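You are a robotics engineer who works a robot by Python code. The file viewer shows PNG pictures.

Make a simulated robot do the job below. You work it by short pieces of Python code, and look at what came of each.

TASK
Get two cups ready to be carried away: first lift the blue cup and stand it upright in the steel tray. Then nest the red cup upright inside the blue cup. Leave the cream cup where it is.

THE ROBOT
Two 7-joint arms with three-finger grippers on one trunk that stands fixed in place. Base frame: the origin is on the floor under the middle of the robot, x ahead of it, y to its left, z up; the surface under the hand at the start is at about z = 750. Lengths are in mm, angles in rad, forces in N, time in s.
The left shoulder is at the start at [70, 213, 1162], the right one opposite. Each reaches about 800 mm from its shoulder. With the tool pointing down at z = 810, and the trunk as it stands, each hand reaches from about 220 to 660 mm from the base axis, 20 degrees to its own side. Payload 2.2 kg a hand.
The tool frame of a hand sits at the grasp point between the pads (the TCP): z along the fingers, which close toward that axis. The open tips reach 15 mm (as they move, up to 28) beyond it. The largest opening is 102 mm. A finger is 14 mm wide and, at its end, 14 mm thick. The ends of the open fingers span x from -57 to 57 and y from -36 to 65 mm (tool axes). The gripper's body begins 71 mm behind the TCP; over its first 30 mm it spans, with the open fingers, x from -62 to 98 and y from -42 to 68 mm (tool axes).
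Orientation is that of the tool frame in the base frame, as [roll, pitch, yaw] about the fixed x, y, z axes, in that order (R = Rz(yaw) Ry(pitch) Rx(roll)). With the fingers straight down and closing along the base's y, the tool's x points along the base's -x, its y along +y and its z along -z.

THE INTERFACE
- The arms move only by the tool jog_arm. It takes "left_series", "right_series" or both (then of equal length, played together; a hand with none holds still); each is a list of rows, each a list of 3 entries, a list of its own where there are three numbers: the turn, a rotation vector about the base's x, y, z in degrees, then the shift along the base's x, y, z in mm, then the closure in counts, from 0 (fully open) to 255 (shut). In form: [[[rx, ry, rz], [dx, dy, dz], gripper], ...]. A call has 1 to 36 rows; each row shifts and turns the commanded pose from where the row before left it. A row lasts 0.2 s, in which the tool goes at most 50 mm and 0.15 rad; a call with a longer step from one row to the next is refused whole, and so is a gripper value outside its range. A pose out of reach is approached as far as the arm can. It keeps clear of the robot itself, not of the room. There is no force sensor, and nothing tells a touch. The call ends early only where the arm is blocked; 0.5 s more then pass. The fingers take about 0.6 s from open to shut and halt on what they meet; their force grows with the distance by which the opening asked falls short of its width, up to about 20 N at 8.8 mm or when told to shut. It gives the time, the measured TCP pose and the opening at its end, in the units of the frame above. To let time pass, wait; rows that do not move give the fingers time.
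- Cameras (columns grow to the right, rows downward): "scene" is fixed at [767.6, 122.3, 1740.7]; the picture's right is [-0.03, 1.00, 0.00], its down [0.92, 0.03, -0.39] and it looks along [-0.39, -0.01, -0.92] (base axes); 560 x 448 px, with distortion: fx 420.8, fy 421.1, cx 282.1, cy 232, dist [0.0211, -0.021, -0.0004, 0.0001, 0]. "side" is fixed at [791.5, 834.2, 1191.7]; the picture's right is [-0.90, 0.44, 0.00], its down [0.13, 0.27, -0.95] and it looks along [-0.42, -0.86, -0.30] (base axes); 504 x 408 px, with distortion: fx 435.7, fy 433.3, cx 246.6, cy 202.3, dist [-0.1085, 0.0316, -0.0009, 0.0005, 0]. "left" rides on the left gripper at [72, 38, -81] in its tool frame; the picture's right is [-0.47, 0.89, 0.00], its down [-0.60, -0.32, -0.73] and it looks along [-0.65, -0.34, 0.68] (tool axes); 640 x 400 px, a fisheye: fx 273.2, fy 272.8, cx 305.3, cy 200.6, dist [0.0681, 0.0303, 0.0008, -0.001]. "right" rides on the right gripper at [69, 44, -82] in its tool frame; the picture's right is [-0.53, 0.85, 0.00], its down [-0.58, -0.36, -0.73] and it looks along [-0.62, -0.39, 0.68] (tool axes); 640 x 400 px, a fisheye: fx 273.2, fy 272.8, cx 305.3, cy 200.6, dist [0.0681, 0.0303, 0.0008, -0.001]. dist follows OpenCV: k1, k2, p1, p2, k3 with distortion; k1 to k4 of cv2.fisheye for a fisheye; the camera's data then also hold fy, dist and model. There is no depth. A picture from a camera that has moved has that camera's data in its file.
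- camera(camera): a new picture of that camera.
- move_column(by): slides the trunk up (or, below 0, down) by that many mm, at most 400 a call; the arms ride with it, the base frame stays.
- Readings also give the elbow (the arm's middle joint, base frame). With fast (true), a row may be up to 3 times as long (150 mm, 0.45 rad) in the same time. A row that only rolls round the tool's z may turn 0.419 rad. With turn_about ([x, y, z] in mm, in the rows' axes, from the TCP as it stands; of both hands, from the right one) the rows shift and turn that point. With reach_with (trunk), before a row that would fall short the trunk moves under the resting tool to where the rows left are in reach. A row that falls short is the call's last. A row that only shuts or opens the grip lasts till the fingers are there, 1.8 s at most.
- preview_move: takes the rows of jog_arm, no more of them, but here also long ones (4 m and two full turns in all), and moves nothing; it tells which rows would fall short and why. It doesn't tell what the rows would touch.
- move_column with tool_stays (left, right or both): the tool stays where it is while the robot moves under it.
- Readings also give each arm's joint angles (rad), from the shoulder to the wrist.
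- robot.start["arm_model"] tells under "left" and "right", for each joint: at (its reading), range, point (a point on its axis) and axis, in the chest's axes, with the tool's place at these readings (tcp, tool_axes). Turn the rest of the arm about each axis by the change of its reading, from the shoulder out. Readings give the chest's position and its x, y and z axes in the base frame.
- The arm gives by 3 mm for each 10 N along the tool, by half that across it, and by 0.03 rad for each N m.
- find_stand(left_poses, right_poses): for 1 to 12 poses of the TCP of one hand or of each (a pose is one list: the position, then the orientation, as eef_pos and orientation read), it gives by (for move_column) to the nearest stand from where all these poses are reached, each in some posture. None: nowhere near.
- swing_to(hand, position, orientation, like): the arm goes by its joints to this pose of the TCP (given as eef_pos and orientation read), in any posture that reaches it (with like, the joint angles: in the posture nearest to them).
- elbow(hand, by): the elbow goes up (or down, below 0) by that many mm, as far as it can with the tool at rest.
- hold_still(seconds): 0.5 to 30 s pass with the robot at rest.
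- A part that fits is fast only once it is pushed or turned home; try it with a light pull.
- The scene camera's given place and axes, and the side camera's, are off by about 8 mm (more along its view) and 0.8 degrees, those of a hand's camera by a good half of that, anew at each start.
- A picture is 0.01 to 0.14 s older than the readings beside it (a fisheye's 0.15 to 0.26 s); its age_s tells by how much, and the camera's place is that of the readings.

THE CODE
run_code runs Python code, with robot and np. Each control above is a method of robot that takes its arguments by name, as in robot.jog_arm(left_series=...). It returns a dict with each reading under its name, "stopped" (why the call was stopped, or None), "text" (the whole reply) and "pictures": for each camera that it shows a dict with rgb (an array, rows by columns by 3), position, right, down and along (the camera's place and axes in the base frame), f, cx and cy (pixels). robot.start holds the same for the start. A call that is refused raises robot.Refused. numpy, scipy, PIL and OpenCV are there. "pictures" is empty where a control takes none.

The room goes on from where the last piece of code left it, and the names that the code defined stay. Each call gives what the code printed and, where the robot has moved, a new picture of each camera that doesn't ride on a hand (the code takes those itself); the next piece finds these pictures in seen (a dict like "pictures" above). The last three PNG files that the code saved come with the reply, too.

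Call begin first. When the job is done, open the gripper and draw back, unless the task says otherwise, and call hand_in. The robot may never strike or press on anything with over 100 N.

Request:
begin()

```text
The code runs in /workdir/runs/start0.
time: 0.0
left_eef_pos: [430.2, 378.4, 1176.1]
left_orientation: [-3.142, 0.002, -3.141]
left_grip_width: 100.0
left_joint angles: [-0.344, 2.246, 0.545, 1.543, 2.201, -1.679, 0.309]
left_elbow: [158.9, 439.3, 1338.7]
right_eef_pos: [468.2, -50.2, 1175.8]
right_orientation: [-3.141, 0.001, -3.14]
right_grip_width: 99.6
right_joint angles: [1.986, 0.3, -1.41, 1.365, -1.222, 1.915, -1.983]
right_elbow: [342.9, -274.2, 1284.4]
trunk travel left (down, up): [-700.0, 240.0]
chest position: [0.6, -0.1, 1163.0]
chest axes: [[1.0, 0.0, 0.0], [0.0, 1.0, 0.0], [0.0, 0.0, 1.0]]
at 0 s; pictures: scene, side
```

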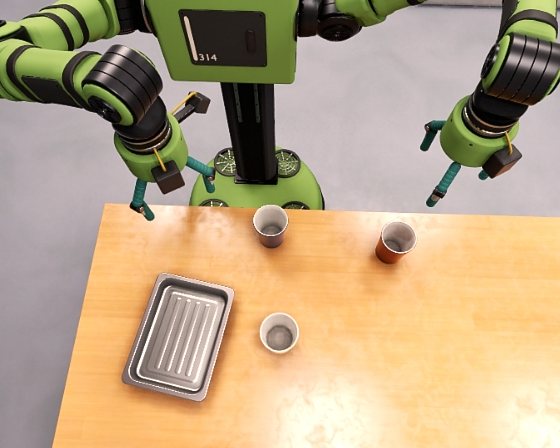

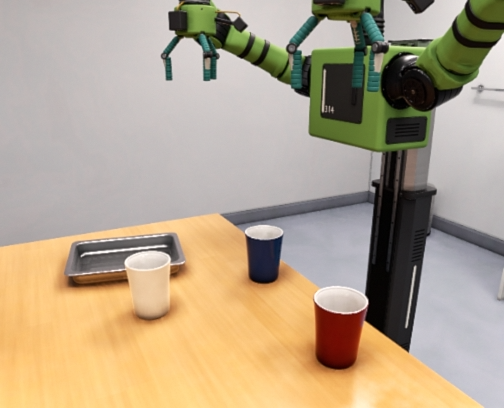

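```python
import cv2, numpy as np
from PIL import Image
print(robot.start.keys())
print(robot.start['arm_model'])
for k,p in robot.start['pictures'].items():
    print(k,{a:b for a,b in p.items() if a!='rgb'})
L=robot.camera(camera='left');R=robot.camera(camera='right')
print(L['text'])
l=L['pictures']['left'];r=R['pictures']['right']
print({a:b for a,b in l.items() if a!='rgb'})
Image.fromarray(np.vstack([l['rgb'],r['rgb']])).save('h.png')
S0=robot.start['pictures']
Image.fromarray(S0['scene']['rgb'][180:420,100:440]).resize((1360,960),Image.LANCZOS).save('a.png')
Image.fromarray(S0['side']['rgb'][200:390,50:390]).resize((1360,760),Image.LANCZOS).save('b.png')
```

```text
dict_keys(['stopped', 'text', 'time', 'left_eef_pos', 'left_orientation', 'left_grip_width', 'left_joint angles', 'left_elbow', 'right_eef_pos', 'right_orientation', 'right_grip_width', 'right_joint angles', 'right_elbow', 'trunk travel left (down, up)', 'chest position', 'chest axes', 'pictures', 'arm_model'])
{'left': {'at': [-0.3447, 2.24589, 0.54419, 1.5427, 2.20016, -1.67831, 0.30927], 'range': [[-1.15192, 2.96706], [-0.40143, 2.56563], [-2.56563, 2.56563], [0.03491, 2.51327], [-2.86234, 2.86234], [-2.00713, 2.00713], [-3.00197, 3.00197]], 'point': [[70.0, 146.2, 0.0], [70.0, 213.3, 0.0], [89.1, 283.9, 53.2], [160.8, 439.4, 180.0], [250.5, 435.2, 206.5], [429.8, 378.2, 226.9], [429.8, 378.2, 171.9]], 'axis': [[0.0, -1.0, 0.0], [0.9412, 0.0, -0.3379], [-0.2112, -0.7806, -0.5883], [0.2616, 0.5348, -0.8035], [-0.9474, 0.3015, -0.1077], [-0.3032, -0.9529, -0.0003], [-0.0005, -0.0002, 1.0]], 'slides': [False, False, False, False, False, False, False], 'tcp': [429.9, 378.2, 13.4], 'tool_axes': [[-1.0, -0.0011, -0.0005], [-0.0011, 1.0, 0.0002], [0.0005, 0.0002, -1.0]]}, 'right': {'at': [1.98566, 0.29985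, -1.4104, 1.36432, -1.22086, 1.91445, -1.98287], 'range': [[-1.15192, 2.96706], [-0.40143, 2.56563], [-2.56563, 2.56563], [0.03491, 2.51327], [-2.86234, 2.86234], [-2.00713, 2.00713], [-3.00197, 3.00197]], 'point': [[70.0, -146.2, 0.0], [70.0, -213.3, 0.0], [149.1, -240.0, 34.8], [339.5, -275.3, 123.7], [396.6, -212.3, 163.0], [468.0, -49.0, 226.8], [468.0, -49.0, 171.8]], 'axis': [[0.0, -1.0, 0.0], [0.403, 0.0, -0.9152], [0.8744, -0.2954, 0.385], [-0.441, -0.1526, 0.8844], [0.3774, 0.8625, 0.337], [-0.9161, 0.4009, 0.0], [0.0001, 0.0001, -1.0]], 'slides': [False, False, False, False, False, False, False], 'tcp': [468.0, -49.0, 13.3], 'tool_axes': [[-1.0, 0.0004, -0.0001], [0.0004, 1.0, 0.0001], [0.0001, 0.0001, -1.0]]}}
scene {'position': array([ 767.6,  122.3, 1740.7]), 'right': array([-0.0347,  0.9994,  0.    ]), 'down': array([ 0.921 ,  0.032 , -0.3881]), 'along': array([-0.3879, -0.0135, -0.9216]), 'f': 420.8, 'cx': 282.1, 'cy': 232.0, 'fy': 421.1, 'dist': array([ 0.0211, -0.021 , -0.0004,  0.0001,  0.    ]), 'model': 'radial', 'age_s': 0.045}
right {'position': array([ 399.9,   -6. , 1257.7]), 'right': array([5.349e-01, 8.449e-01, 3.000e-04]), 'down': array([ 0.5767, -0.3654,  0.7308]), 'along': array([ 0.6176, -0.3907, -0.6827]), 'f': 273.2, 'cx': 305.3, 'cy': 200.6, 'fy': 272.8, 'dist': array([ 0.0681,  0.0303,  0.0008, -0.001 ]), 'model': 'fisheye', 'age_s': 0.227}
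left {'position': array([ 357.3,  416. , 1256.8]), 'right': array([ 4.634e-01,  8.862e-01, -2.000e-04]), 'down': array([ 0.6046, -0.3161,  0.7311]), 'along': array([ 0.6478, -0.3389, -0.6823]), 'f': 273.2, 'cx': 305.3, 'cy': 200.6, 'fy': 272.8, 'dist': array([ 0.0681,  0.0303,  0.0008, -0.001 ]), 'model': 'fisheye', 'age_s': 0.239}
side {'position': array([ 791.5,  834.2, 1191.7]), 'right': array([-0.8963,  0.4435,  0.    ]), 'down': array([ 0.1319,  0.2666, -0.9547]), 'along': array([-0.4235, -0.8557, -0.2974]), 'f': 435.7, 'cx': 246.6, 'cy': 202.3, 'fy': 433.3, 'dist': array([-0.1085,  0.0316, -0.0009,  0.0005,  0.    ]), 'model': 'radial', 'age_s': 0.044}
taken
{'position': array([ 357.3,  416. , 1256.8]), 'right': array([ 4.634e-01,  8.862e-01, -2.000e-04]), 'down': array([ 0.6046, -0.3161,  0.7311]), 'along': array([ 0.6478, -0.3389, -0.6823]), 'f': 273.2, 'cx': 305.3, 'cy': 200.6, 'fy': 272.8, 'dist': array([ 0.0681,  0.0303,  0.0008, -0.001 ]), 'model': 'fisheye', 'age_s': 0.239}
at 0 s; pictures: h.png, a.png, b.png
```

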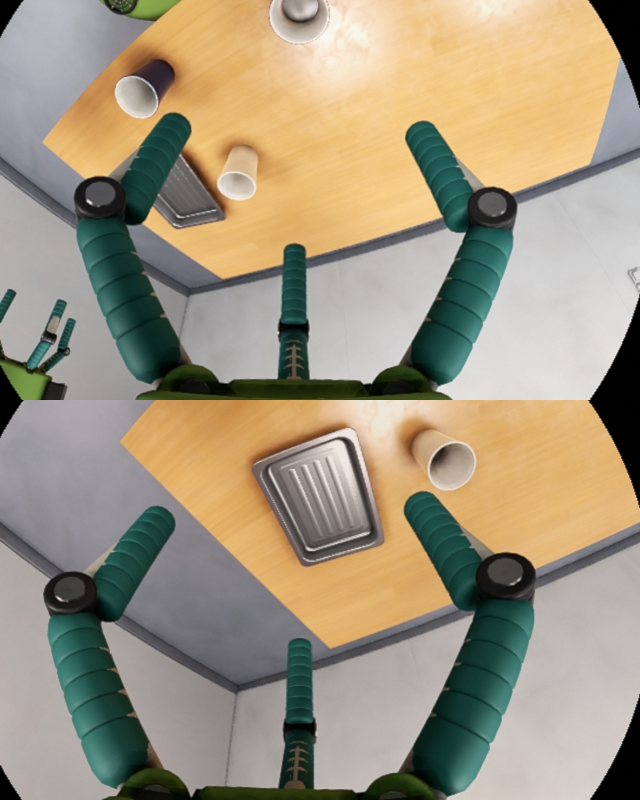

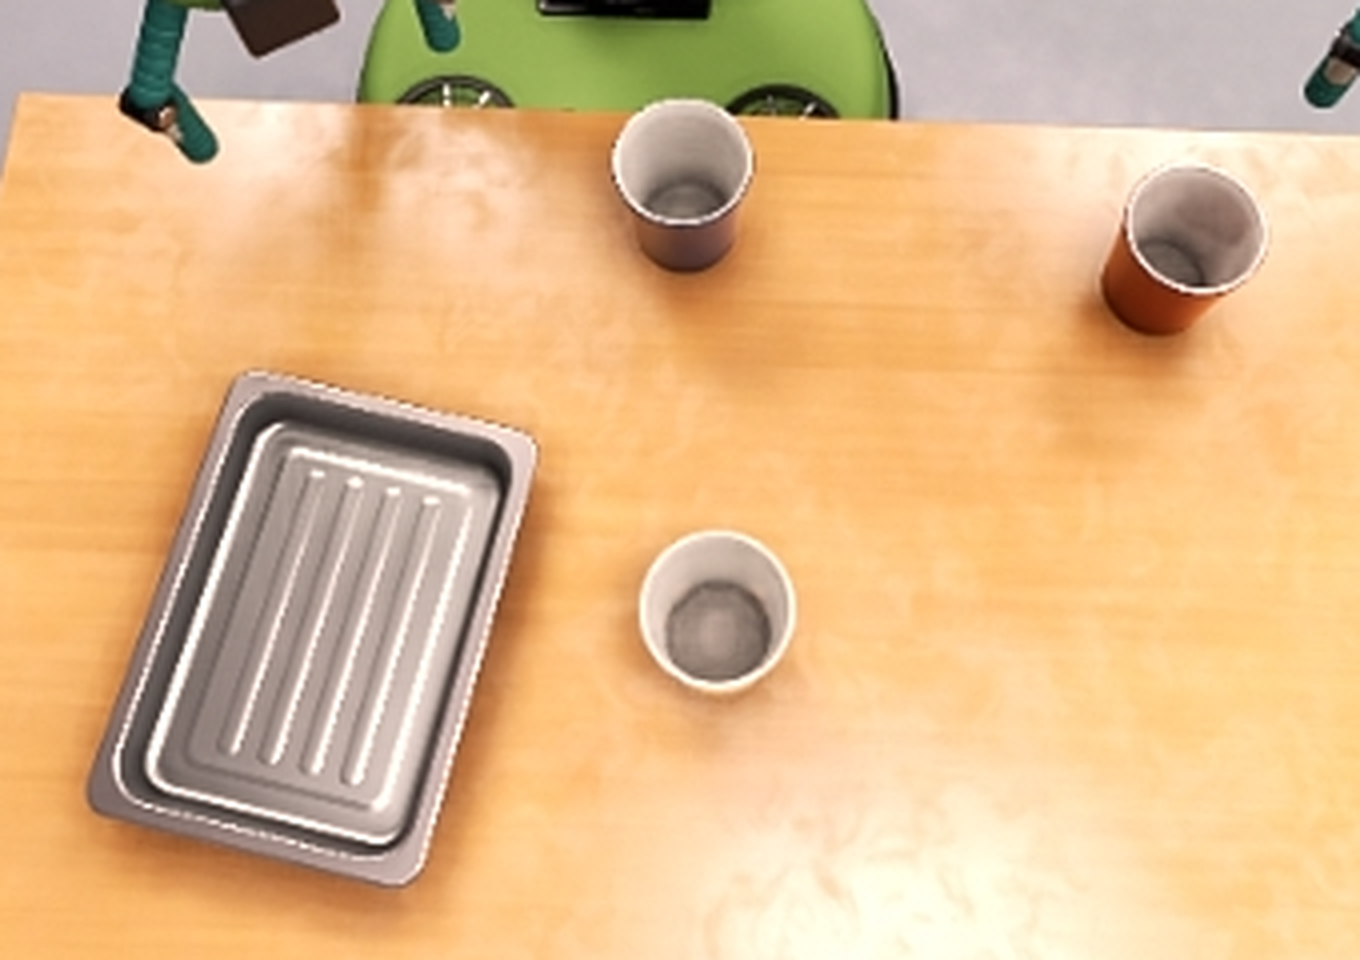

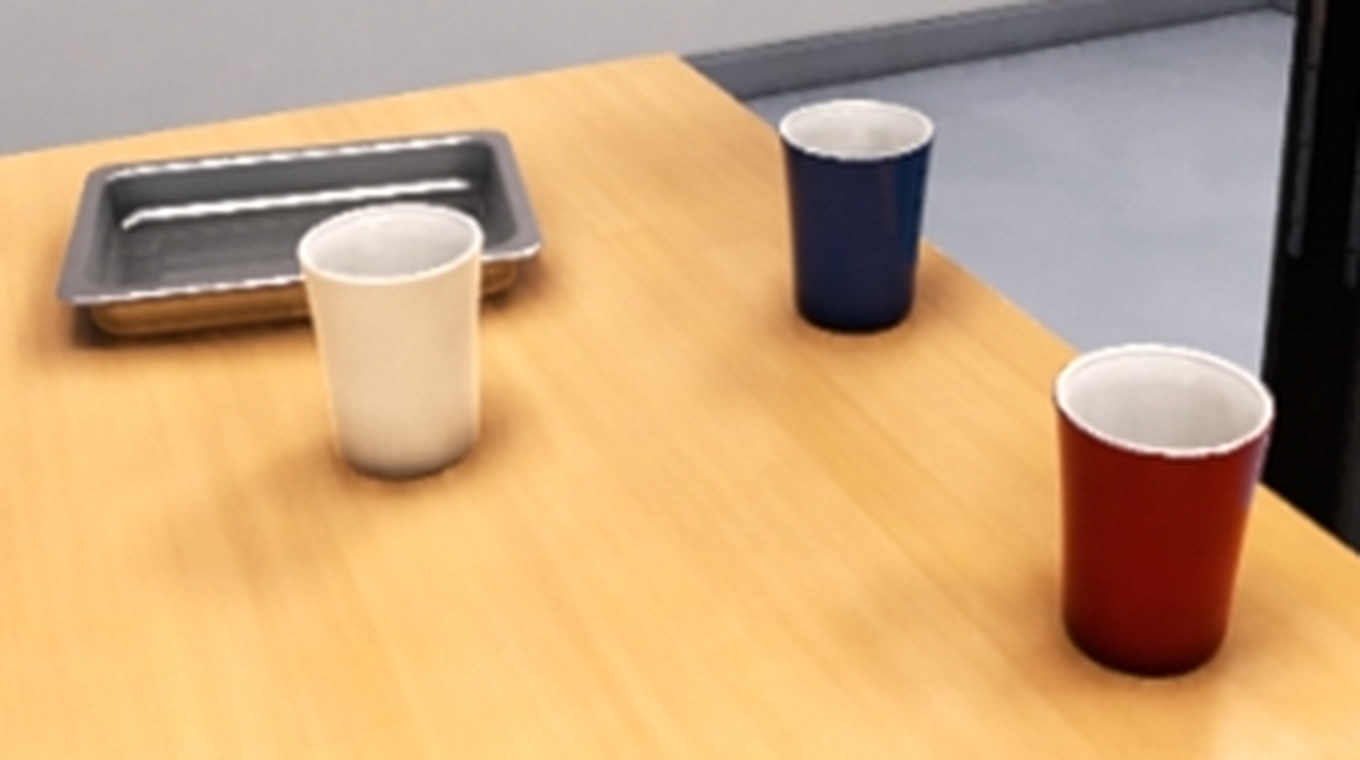

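```python
from scipy.spatial.transform import Rotation as Rot
from scipy.optimize import least_squares
def Kof(p): return np.array([[p['f'],0,p['cx']],[0,p['fy'],p['cy']],[0,0,1.]])
def Rof(p):
    M=np.array([p['right'],p['down'],p['along']]);u,s,v=np.linalg.svd(M);return u@v
def proj(p,X):
    X=np.atleast_2d(np.array(X,float));c=(X-p['position'])@Rof(p).T
    if p['model']=='fisheye':
        r=np.hypot(c[:,0],c[:,1]);th=np.arctan2(r,c[:,2]);k=p['dist']
        td=th*(1+k[0]*th**2+k[1]*th**4+k[2]*th**6+k[3]*th**8)
        return np.c_[p['f']*td*c[:,0]/r+p['cx'],p['fy']*td*c[:,1]/r+p['cy']]
    return cv2.projectPoints(c,np.zeros(3),np.zeros(3),Kof(p),np.array(p['dist']))[0][:,0]
def ray(p,uv):
    uv=np.array(uv,float).reshape(-1,1,2)
    if p['model']=='fisheye': n=cv2.fisheye.undistortPoints(uv,Kof(p),np.array(p['dist']))
    else: n=cv2.undistortPoints(uv,Kof(p),np.array(p['dist']))
    d=np.c_[n[:,0],np.ones(len(n))]@Rof(p);return d/np.linalg.norm(d,axis=1)[:,None]
def onz(p,uv,z):
    d=ray(p,uv);return p['position']+d*((z-p['position'][2])/d[:,2])[:,None]
def tri(obs):
    A=np.zeros((3,3));b=np.zeros(3)
    for p,uv in obs:
        d=ray(p,uv)[0];M=np.eye(3)-np.outer(d,d);A+=M;b+=M@p['position']
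    X=np.linalg.solve(A,b)
    return X.round(1),[ (proj(p,X)[0]-uv).round(1) for p,uv in obs]
sc=S0['scene'];sd=S0['side']
A=lambda x,y:np.array([100+x/4-.375,180+y/4-.375]);B=lambda x,y:np.array([50+x/4-.375,200+y/4-.375])
print('blue',tri([(sc,A(683,161)),(sd,B(857,128)),(l,(137,96))]))
print('red',tri([(sc,A(1196,228)),(sd,B(1164,399)),(l,(300,13))]))
print('cream',tri([(sc,A(717,611)),(sd,B(391,243)),(l,(237,185)),(r,(451,66))]))
print('tray corners')
print(tri([(sc,A(240,370)),(sd,B(505,128)),(r,(250,64))]))
print(tri([(sc,A(542,436)),(sd,B(545,252)),(r,(355,26))]))
print(tri([(sc,A(418,888)),(sd,B(52,302)),(r,(385,143))]))
print(tri([(sc,A(82,808)),(sd,B(90,168)),(r,(302,168))]))
print('table corner',tri([(sc,A(20,93)),(sd,B(672,53)),(r,(120,41)),(l,(42,143))]))
for nm,a,b in [('blue',(612,161),(754,161)),('red',(1123,228),(1269,228)),('cream',(639,611),(796,611))]:
    P=onz(sc,[A(*a),A(*b)],850);print(nm,P,np.linalg.norm(P[0]-P[1]))
```

```text
blue (array([374.7,  83. , 859.5]), [array([0.6, 2.9]), array([ 1.9, -0.1]), array([-2.9,  0.5])])
red (array([404.8, 376.9, 857.4]), [array([1.8, 2.8]), array([ 0.7, -1.3]), array([-4.2, -1.9])])
cream (array([627.7, 114. , 858.2]), [array([1.6, 3.3]), array([ 4.1, -0.7]), array([-1.2, -0.2]), array([-1.2,  2.4])])
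tray corners
(array([ 485.1, -174.4,  789.2]), [array([0.5, 2.3]), array([ 3.3, -0.2]), array([-0.7,  2.9])])
(array([521. ,   7.6, 788.8]), [array([1.2, 3.3]), array([ 3.5, -1.4]), array([-2.2,  1.6])])
(array([767.7, -39.7, 787.2]), [array([0.4, 5.4]), array([ 6.2, -0.5]), array([-0.6,  1.5])])
(array([ 733.3, -225.2,  786.7]), [array([-1. ,  4.7]), array([ 4.5, -0.3]), array([0.2, 0.7])])
table corner (array([ 295.9, -354. ,  759.6]), [array([0.1, 2.5]), array([ 2.4, -0.9]), array([-0.6,  2.1]), array([ 0.2, -0.5])])
blue [[364.55046655  39.72981688 850.        ]
 [361.68132842 122.20565089 850.        ]] 82.52572416568337
red [[396.39084924 333.94431209 850.        ]
 [393.5169583  416.97245074 850.        ]] 83.0778614180017
cream [[621.20232577  69.78238998 850.        ]
 [618.36190814 151.58259793 850.        ]] 81.84950820891308
at 0 s; pictures: none, as the robot has not moved
```

```python
ST={'s':robot.start}
GR={'left':0,'right':0}
def upd(r):
    ST['s']=r
    if r.get('stopped'): print('STOPPED',r['stopped'])
    return r
def pose(h,s=None):
    s=s or ST['s'];return np.array(s[h+'_eef_pos'],float),Rot.from_euler('xyz',s[h+'_orientation'])
def down(yaw_deg=0): return Rot.from_euler('z',yaw_deg,degrees=True)*Rot.from_euler('xyz',[np.pi,0,np.pi])
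def rows_to(h,P,Rt=None,step=25,astep=6,g=None):
    p,Rr=pose(h);d=np.array(P,float)-p
    rv=np.zeros(3) if Rt is None else (Rt*Rr.inv()).as_rotvec(degrees=True)
    n=int(max(1,np.ceil(np.linalg.norm(d)/step),np.ceil(np.linalg.norm(rv)/astep)))
    g=GR[h] if g is None else g
    return [[(rv/n).tolist(),(d/n).tolist(),g] for i in range(n)]
def show(h):
    s=ST['s'];p,Rr=pose(h);print(h,p,'rot',(Rr*down().inv()).as_rotvec(degrees=True).round(2),'w',s[h+'_grip_width'],'q',s[h+'_joint angles'],'el',s[h+'_elbow'],'chest',s['chest position'][2])
def go(h,P,Rt=None,step=25,astep=6,v=True):
    rows=rows_to(h,P,Rt,step,astep)
    for i in range(0,len(rows),36):
        r=upd(robot.jog_arm(**{h+'_series':rows[i:i+36]}))
        if r['stopped']: print(r['text']);break
    if v: show(h)
    return r
def prev(h,P,Rt=None):
    print(robot.preview_move(**{h+'_series':rows_to(h,P,Rt,45,8)})['text'])
def grip(h,g,n=1):
    GR[h]=g;r=upd(robot.jog_arm(**{h+'_series':[[[0,0,0],[0,0,0],g]]*n}));show(h);return r
PICS=[]
def snap(h,name=None):
    p=robot.camera(camera=h)['pictures'][h];p=dict(p);p['tcp']=pose(h);p['hand']=h;PICS.append(p)
    if name: Image.fromarray(p['rgb']).resize((1280,800),Image.LANCZOS).save(name)
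    return p
for P in [(595,-101,880),(627,-108,880),(372,83,840),(372,83,1000)]:
    print(P);prev('right',P,down(0))
for P in [(402,377,840),(565,-70,880),(595,-101,880)]:
    print(P);prev('left',P,down(0));print(robot.find_stand(left_poses=[list(P)+[np.pi,0,np.pi]])['text'])
```

```text
(595, -101, 880)
every row is in reach
(627, -108, 880)
every row is in reach
(372, 83, 840)
every row is in reach
(372, 83, 1000)
every row is in reach
(402, 377, 840)
every row is in reach
by: 0.0
(565, -70, 880)
left hand would fall short: row 7, 8, 9, 10, 11, 12, 13 (row 7: joint 1, 2 at its end (1 is at the shoulder); short by 8.0 mm and 0.0 rad; another posture of the arm reaches the last pose; with reach_with the robot looks for a place from which the rows are in reach)
by: None
(595, -101, 880)
left hand would fall short: row 7, 8, 9, 10, 11, 12, 13, 14 (row 7: joint 1, 2 at its end (1 is at the shoulder); short by 12.0 mm and 0.0 rad; no clear posture reaches the last pose from here; it does with the tool turned by [0.0, -0.524, 0.0] rad about the base axes; with reach_with the robot looks for a place from which the rows are in reach)
by: None
at 0 s; pictures: scene, side
```

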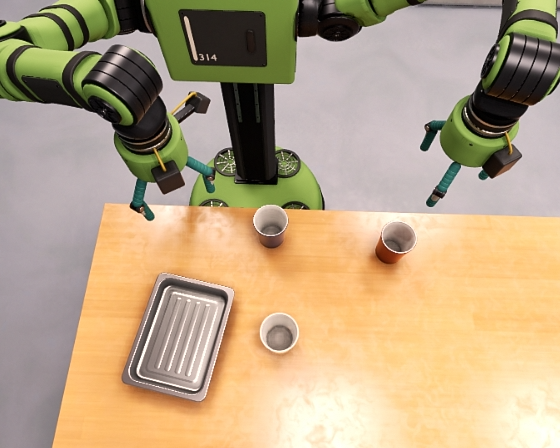

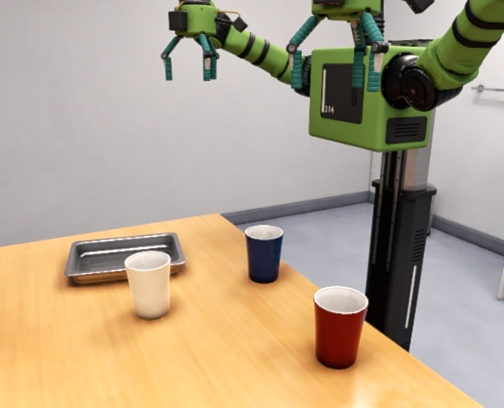

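```python
go('right',(372,83,1020),down(0),step=30)
p1=snap('right','a.png')
go('right',(372,83,930),down(0),step=25)
p2=snap('right','b.png')
```

```text
right [ 371.4   83.  1019.5] rot [-0.15 -0.06  0.09] w 99.6 q [1.878, 0.037, -1.649, 1.691, -1.272, 1.473, -1.513] el [360.0, -196.9, 1249.5] chest 1163.4
right [373.1  84.3 931.9] rot [-0.03 -0.06  0.09] w 99.6 q [1.74, 0.01, -1.796, 1.707, -1.429, 1.33, -1.482] el [369.0, -188.9, 1208.1] chest 1165.2
at 4 s; pictures: scene, side, a.png, b.png
```

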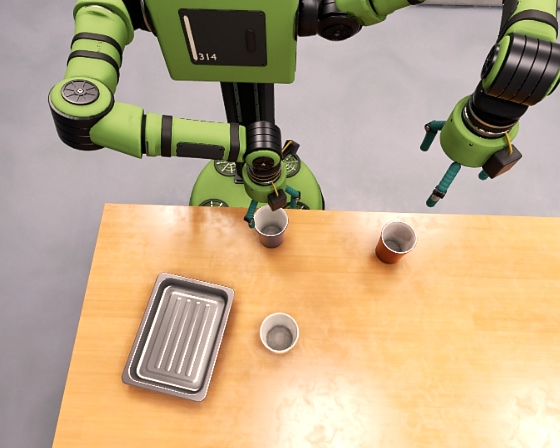

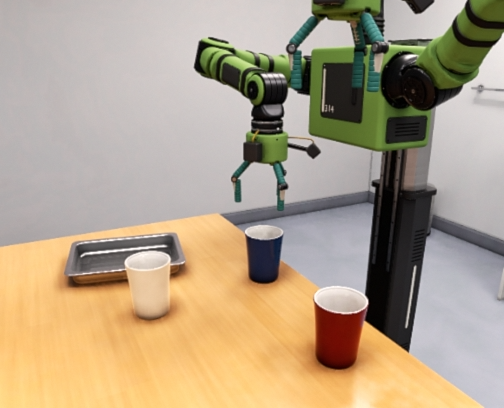

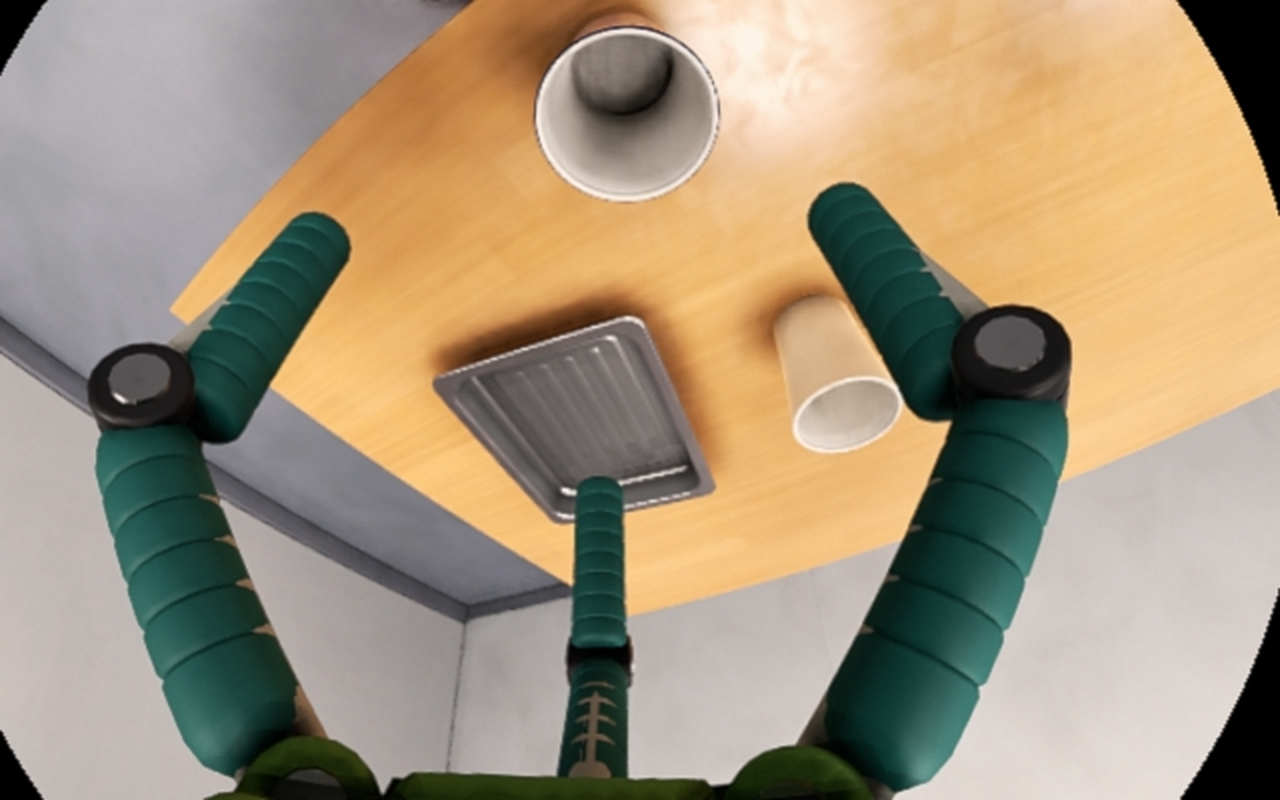

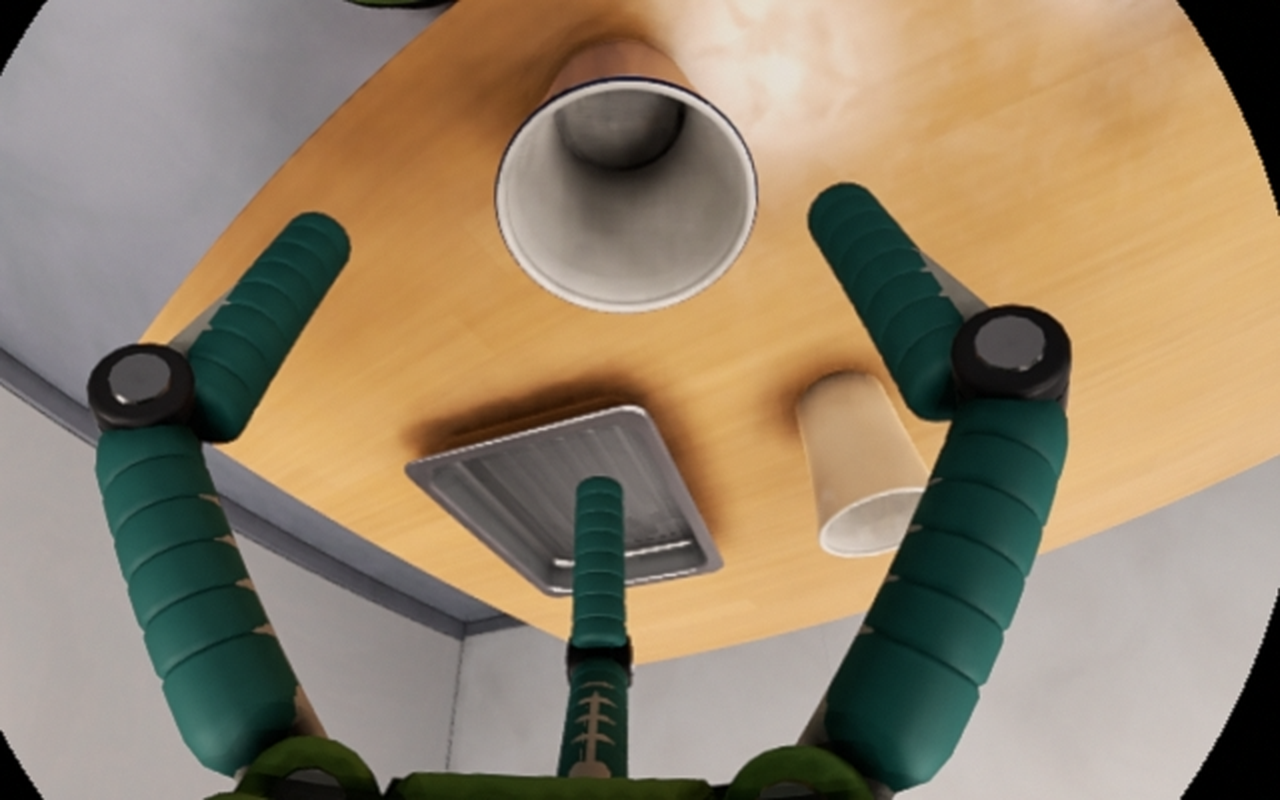

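```python
ims=[]
for yw in (-80,-160):
    go('right',(372,83,935),down(yw),astep=12)
    ims.append(snap('right')['rgb'])
go('right',(372,83,1000),down(-160));ims.append(snap('right')['rgb'])
go('right',(372,83,935),down(0),astep=8)
ims.append(snap('right')['rgb'])
Image.fromarray(np.vstack([np.hstack(ims[:2]),np.hstack(ims[2:])])).save('a.png')
```

```text
right [372.7  82.4 933.2] rot [-3.000e-02  2.000e-02 -8.031e+01] w 99.6 q [1.801, 0.0, -1.855, 1.716, -1.374, 1.262, -0.089] el [366.4, -186.7, 1226.3] chest 1165.7
right [370.5  83.7 935.3] rot [ 5.0000e-02 -2.9000e-01 -1.6018e+02] w 99.6 q [1.911, -0.038, -1.948, 1.717, -1.265, 1.157, 1.279] el [355.8, -174.3, 1253.6] chest 1163.4
right [ 372.8   81.1 1001.5] rot [ 5.0000e-02 -2.9000e-01 -1.6006e+02] w 99.6 q [2.009, 0.01, -1.84, 1.707, -1.155, 1.278, 1.225] el [348.8, -191.6, 1285.3] chest 1163.4
right [372.4  85.5 932. ] rot [-0.15  0.06  0.55] w 99.6 q [1.71, 0.014, -1.758, 1.702, -1.454, 1.372, -1.487] el [371.0, -191.9, 1194.9] chest 1160.6
at 13 s; pictures: scene, side, a.png
```

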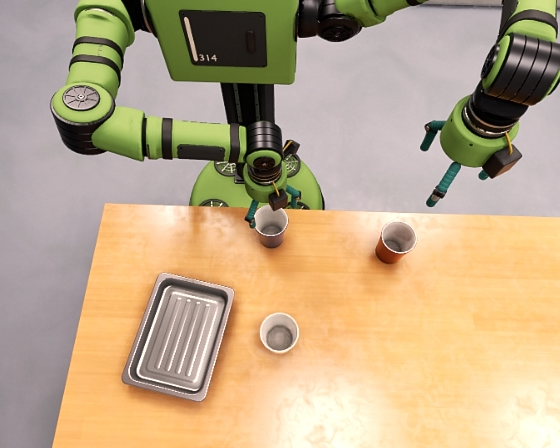

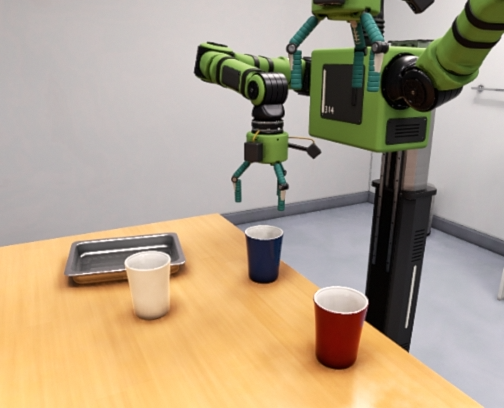

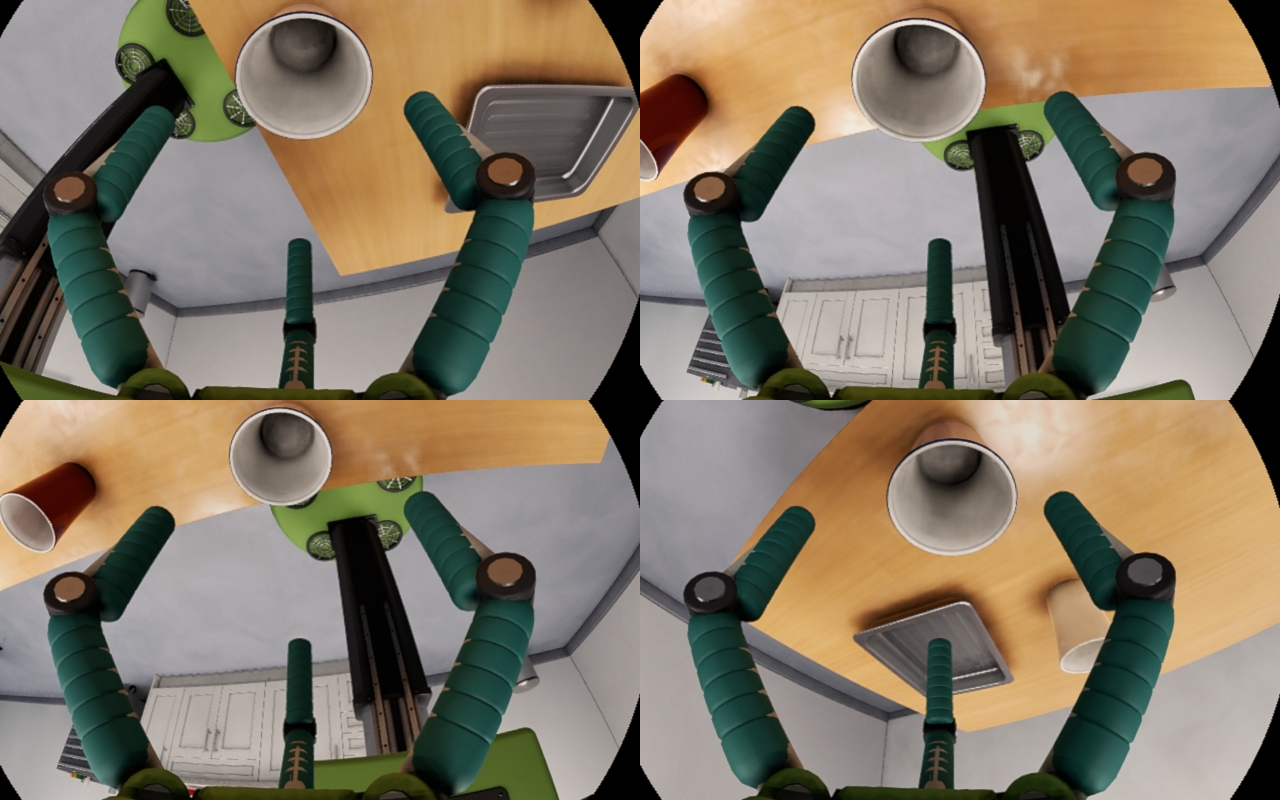

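```python
from scipy.ndimage import map_coordinates, gaussian_filter
def edge_pts(p,pts,nrm,w=5,minc=8):
    g=gaussian_filter(p['rgb'].astype(float).min(2),0.6);t=np.arange(-w,w+.01,.25);out=[]
    for a,n in zip(pts,nrm):
        q=a+t[:,None]*n
        if q[:,0].min()<1 or q[:,1].min()<1 or q[:,0].max()>g.shape[1]-2 or q[:,1].max()>g.shape[0]-2: continue
        v=map_coordinates(g,[q[:,1],q[:,0]],order=3,prefilter=False);dv=np.gradient(v,.25)
        i=np.argmin(dv)
        if dv[i]<-minc and 0<i<len(t)-1: out.append(q[i])
    return np.array(out)
def ell_edge(p,cx,cy,a,b,w=5):
    th=np.linspace(0,2*np.pi,72,endpoint=False);n=np.c_[np.cos(th),np.sin(th)]
    return edge_pts(p,np.array([cx,cy])+n*[a,b],n,w)
E=[(313.5,57,45,44),(313,97.5,64,58),(304,75,67,62),(278.5,79,66,61),(280,56.5,50,48.5),(312,97,64,57.5)]
OBS=[(p,ell_edge(p,*e)) for p,e in zip(PICS,E)]
CAL={'left':np.zeros(6),'right':np.zeros(6)}
def corr(p,c=None):
    c=CAL[p['hand']] if c is None else c
    q=dict(p);Rm=Rof(p);q['position']=p['position']+Rm.T@c[:3]
    R2=Rot.from_rotvec(c[3:],degrees=True).as_matrix()@Rm
    q['right'],q['down'],q['along']=R2;return q
def rimres(q,uv,C,rad):
    P=onz(q,uv,C[2]);return np.hypot(*(P[:,:2]-C[:2]).T)-rad
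def f(x):
    return np.concatenate([rimres(corr(p,x[4:]),uv,x[:3],x[3])/2 for p,uv in OBS]+[x[4:7]/3,x[7:]/.4])
s=least_squares(f,[372,83,858,41,0,0,0,0,0,0],loss='soft_l1',f_scale=.5);print(s.x.round(2))
for p,uv in OBS:
    e=rimres(corr(p,s.x[4:]),uv,s.x[:3],s.x[3]);print(len(uv),e.mean().round(2),e.std().round(2))
    ff=least_squares(lambda y:rimres(corr(p,s.x[4:]),uv,np.r_[y[:2],s.x[2]],y[2]),[372,83,41],loss='soft_l1',f_scale=.3);print('   ',ff.x.round(1))
ims=[]
for p,uv in OBS:
    im=cv2.resize(p['rgb'][0:170,210:410],None,fx=2.5,fy=2.5,interpolation=cv2.INTER_CUBIC)
    for u in uv: cv2.circle(im,tuple(int(round(z)) for z in (u-[210,0]+.5)*2.5-.5),1,(255,0,0),-1)
    ims.append(im)
Image.fromarray(np.vstack([np.hstack(ims[:3]),np.hstack(ims[3:])])).save('a.png')
```

```text
[ 3.8124e+02  9.1590e+01  8.6085e+02  3.9570e+01  5.3700e+00  2.2800e+00
  4.9700e+00  4.4000e-01 -8.0000e-02 -5.2000e-01]
72 -0.26 0.79
    [380.6  92.5  39.3]
72 -0.07 0.44
    [380.7  91.2  39.5]
72 0.08 0.74
    [382.2  91.3  39.6]
66 0.09 0.56
    [382.   91.5  39.5]
72 1.24 1.78
    [379.   92.6  40.9]
72 -0.39 0.6
    [381.7  90.9  39.2]
at 13 s; pictures: a.png
```

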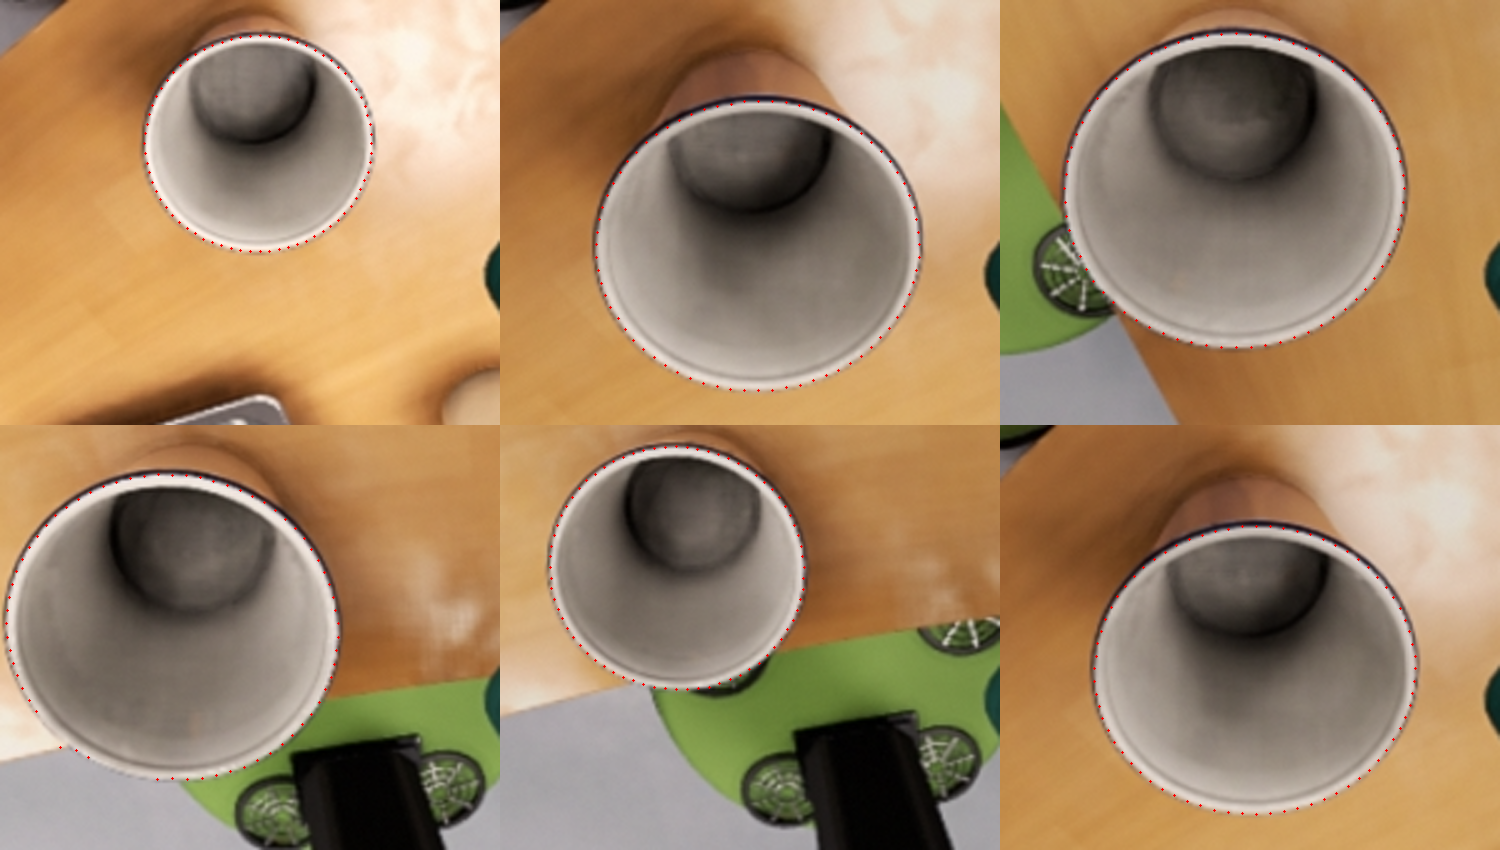

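```python
CAL['right']=s.x[4:].copy()
# commanded pose bookkeeping
CMD={'left':pose('left',robot.start),'right':(np.array([372.4,85.5,932.])-np.array([.5,1.3,-1.2]),down(0.3))}
def rows_to(h,P,Rt=None,step=25,astep=6,g=None):
    p,Rr=CMD[h];d=np.array(P,float)-p
    rv=np.zeros(3) if Rt is None else (Rt*Rr.inv()).as_rotvec(degrees=True)
    n=int(max(1,np.ceil(np.linalg.norm(d)/step),np.ceil(np.linalg.norm(rv)/astep)))
    g=GR[h] if g is None else g
    return [[(rv/n).tolist(),(d/n).tolist(),g] for i in range(n)]
def go(h,P,Rt=None,step=25,astep=6,v=True,wait=True):
    rows=rows_to(h,P,Rt,step,astep);ok=True
    for i in range(0,len(rows),36):
        r=upd(robot.jog_arm(**{h+'_series':rows[i:i+36]}))
        if r['stopped'] or 'short' in r['text']: print(r['text']);ok=False;break
    if ok: CMD[h]=(np.array(P,float),CMD[h][1] if Rt is None else Rt)
    if wait or not ok: upd(robot.hold_still(seconds=.5))
    if not ok: CMD[h]=pose(h);show(h);raise RuntimeError('move fell short')
    if v: show(h)
    return r
np.set_printoptions(suppress=True,linewidth=160)
def rim_edge(q,C,rad,w=5):
    th=np.linspace(0,2*np.pi,90,endpoint=False)
    uv=proj(q,np.array(C)+rad*np.c_[np.cos(th),np.sin(th),0*th]);t=np.roll(uv,-1,0)-np.roll(uv,1,0)
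    n=np.c_[t[:,1],-t[:,0]];n/=np.linalg.norm(n,axis=1)[:,None]
    n*=np.sign(((uv-uv.mean(0))*n).sum(1))[:,None]
    return edge_pts(q,uv,n,w)
OBS=[]
for P,yw in [((381,91,1020),0),((381,91,915),0),((381,91,915),-90),((381,91,915),-178),((381,91,1020),-178),((381,91,980),-90),((381,91,950),0)]:
    go('right',P,down(yw),astep=8);p=snap('right');OBS.append((p,rim_edge(corr(p),(381.2,91.5,860.8),39.5)))
s=least_squares(f,[381,91,860,40,0,0,0,0,0,0],loss='soft_l1',f_scale=.5);print(s.x.round(2))
for p,uv in OBS:
    e=rimres(corr(p,s.x[4:]),uv,s.x[:3],s.x[3]);print(len(uv),e.mean().round(2),e.std().round(2))
    ff=least_squares(lambda y:rimres(corr(p,s.x[4:]),uv,np.r_[y[:2],s.x[2]],y[2]),[372,83,41],loss='soft_l1',f_scale=.3);print('   ',ff.x.round(1))
```

```text
right [ 380.3   91.5 1019.4] rot [-0.09  0.06  0.26] w 99.6 q [1.852, 0.01, -1.628, 1.627, -1.292, 1.504, -1.548] el [357.8, -187.5, 1244.9] chest 1162.6
right [379.9  92.5 913.3] rot [-0.21  0.17 -0.15] w 99.6 q [1.674, -0.017, -1.789, 1.642, -1.478, 1.347, -1.501] el [371.4, -182.3, 1183.9] chest 1162.6
right [381.6  91.6 915.6] rot [  0.06   0.3  -89.99] w 99.7 q [1.738, -0.024, -1.841, 1.642, -1.412, 1.286, 0.049] el [366.3, -179.0, 1202.1] chest 1158.3
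right [381.2  91.5 915.3] rot [   0.26    0.59 -177.99] w 99.7 q [1.813, -0.045, -1.918, 1.655, -1.346, 1.199, 1.583] el [364.5, -170.7, 1222.8] chest 1159.4
right [ 380.3   91.2 1019. ] rot [   0.26    0.59 -177.99] w 99.7 q [1.972, -0.003, -1.749, 1.627, -1.175, 1.379, 1.522] el [345.1, -184.9, 1273.4] chest 1159.4
right [381.8  90.3 980.2] rot [ -0.16   0.34 -89.87] w 99.7 q [1.782, 0.01, -1.677, 1.642, -1.36, 1.452, 0.037] el [365.6, -190.5, 1221.4] chest 1159.4
right [380.9  91.2 951. ] rot [-0.32  0.23  0.03] w 99.2 q [1.676, 0.005, -1.665, 1.648, -1.47, 1.477, -1.51] el [370.1, -184.6, 1187.3] chest 1159.7
[381.43  91.6  857.62  39.43   5.86   1.49   8.37  -0.12  -0.14  -0.04]
90 0.25 0.72
    [381.6  90.6  39.7]
90 0.18 1.38
    [383.1  90.6  39.6]
90 0.03 0.46
    [381.6  92.2  39.5]
81 -0.19 0.23
    [381.3  91.8  39.3]
89 0.21 0.58
    [381.1  90.9  39.7]
90 -0.12 0.24
    [381.3  91.9  39.3]
90 -0.3 1.57
    [380.1  93.4  39.2]
at 31 s; pictures: scene, side
```

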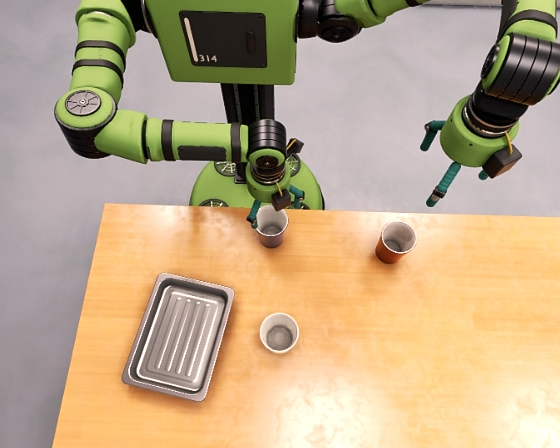

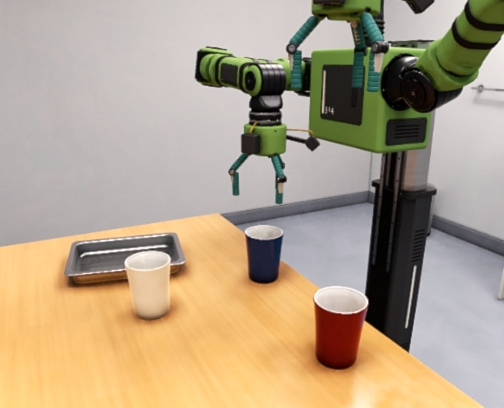

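```python
CAL['right']=s.x[4:].copy()
def tilt(ax,deg,yw=0):
    ax=np.array(ax,float);return Rot.from_rotvec(ax/np.linalg.norm(ax)*deg,degrees=True)*down(yw)
# camera looks toward (+.85,-.53); tilt about its right axis
ims=[]
for P,dg in [((381,91,960),25),((400,80,960),40),((381,91,950),-12)]:
    Rt=tilt((.53,.85,0),dg)
    t=robot.preview_move(right_series=rows_to('right',P,Rt))['text'];print(t)
    if 'every row' not in t: continue
    go('right',P,Rt,astep=5);p=snap('right');uv=rim_edge(corr(p),(381.4,91.6,858.5),39.5,w=7)
    im=p['rgb'].copy()
    for u in uv: im[int(round(u[1])),int(round(u[0]))]=(255,0,0)
    ims.append(im);OBS.append((p,uv))
go('right',(381,91,990),down(0))
Image.fromarray(np.vstack(ims)).save('a.png')
```

```text
every row is in reach
right [381.1  92.1 959.3] rot [13.34 21.25  0.17] w 99.2 q [1.51, 0.124, -1.513, 1.489, -1.223, 1.466, -1.796] el [372.5, -222.6, 1143.5] chest 1159.7
every row is in reach
right [400.8  80.8 960.8] rot [21.3  34.23  0.41] w 99.2 q [1.401, 0.143, -1.433, 1.271, -1.063, 1.557, -2.021] el [370.8, -230.4, 1114.6] chest 1159.7
every row is in reach
right [381.8  91.4 949.8] rot [-6.51 -9.87 -0.07] w 99.2 q [1.747, -0.086, -1.73, 1.688, -1.566, 1.522, -1.379] el [365.1, -158.3, 1207.9] chest 1160.5
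right [380.7  90.6 990.6] rot [-0.21 -0.    0.03] w 99.2 q [1.738, 0.012, -1.599, 1.641, -1.405, 1.538, -1.517] el [366.4, -185.8, 1209.9] chest 1159.6
at 40 s; pictures: scene, side, a.png
```

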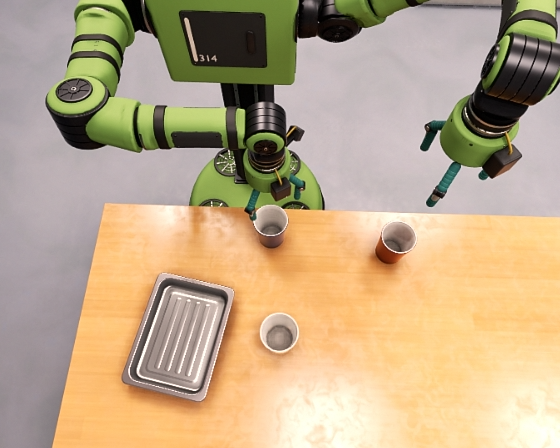

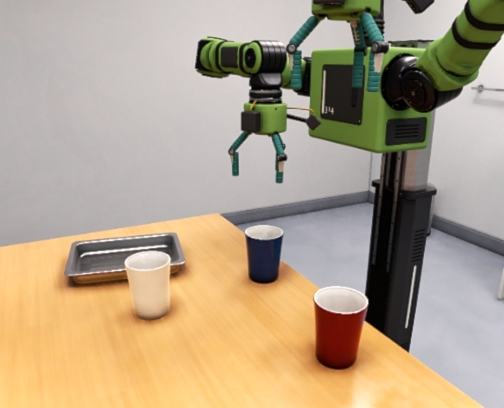

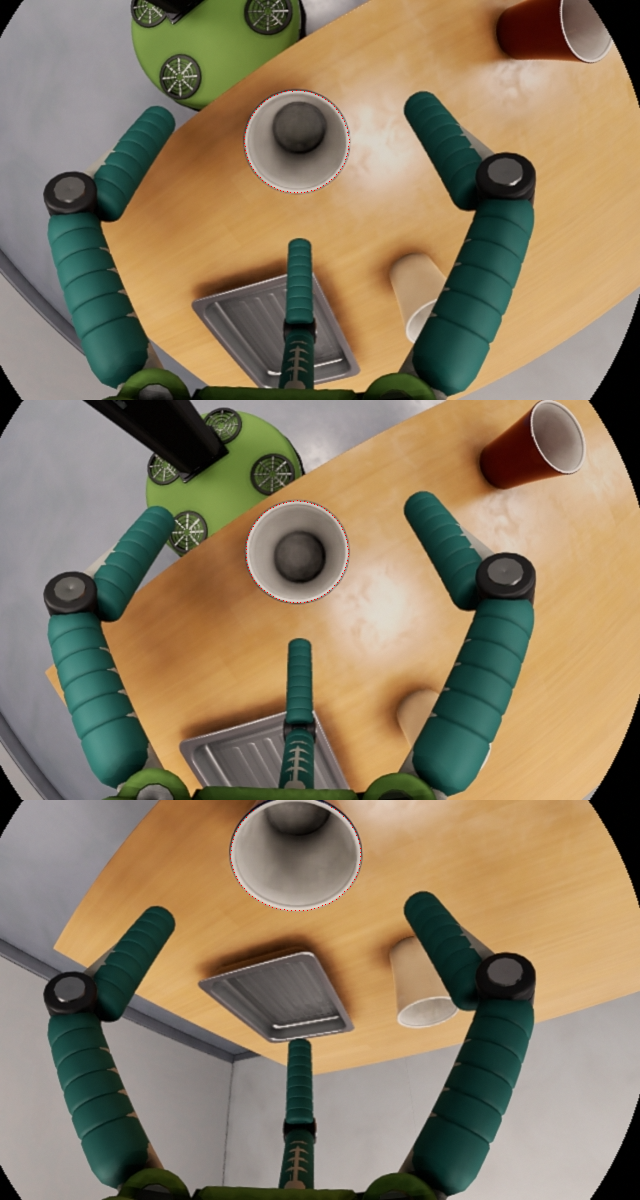

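```python
def f2(x):
    n=len(OBS);out=[]
    for i,(p,uv) in enumerate(OBS):
        q=corr(p,x[4:10]);q['position']=q['position']+x[10+3*i:13+3*i]
        out.append(rimres(q,uv,x[:3],x[3])/1.5)
    return np.concatenate(out+[x[4:7]/4,x[7:10]/.45,x[10:]/.8])
s=least_squares(f2,np.r_[381,91,860,40,np.zeros(6+3*len(OBS))]);print(s.x[:10].round(2));print(s.x[10:].reshape(-1,3).round(1))
print(np.sqrt(np.diag(np.linalg.inv(s.jac.T@s.jac)))[:10].round(2))
CAL['right']=s.x[4:10].copy();BLUE=s.x[:3].copy()
go('right',(540,-60,930),down(0));t1=snap('right','a.png')
go('right',(590,-100,900),tilt((.53,.85,0),0));t2=snap('right','b.png')
```

```text
[381.42  91.7  856.92  39.9    4.88   1.01   6.6    0.08  -0.45   0.01]
[[ 0.1  0.8 -0.3]
 [-1.   0.9 -0.9]
 [-0.1 -0.7 -0.2]
 [-0.1 -0.3  0.1]
 [ 0.2  0.9 -0.1]
 [ 0.2 -0.2  0.5]
 [ 1.1 -1.3  1. ]
 [ 0.2  0.3  0.3]
 [-0.1  0.3  0.2]
 [-0.6 -0.6 -0.6]]
[0.31 0.3  1.33 0.35 1.03 1.18 1.34 0.25 0.32 0.31]
right [540.5 -60.1 930.4] rot [-0.15  0.17 -0.03] w 99.2 q [1.604, 0.307, -1.682, 1.307, -1.513, 1.485, -2.147] el [365.4, -276.7, 1166.6] chest 1159.4
right [ 589.7 -101.1  900.3] rot [-0.15  0.17  0.03] w 99.2 q [1.539, 0.274, -1.693, 1.025, -1.529, 1.449, -2.393] el [368.2, -268.4, 1147.5] chest 1159.4
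at 44 s; pictures: scene, side, a.png, b.png
```

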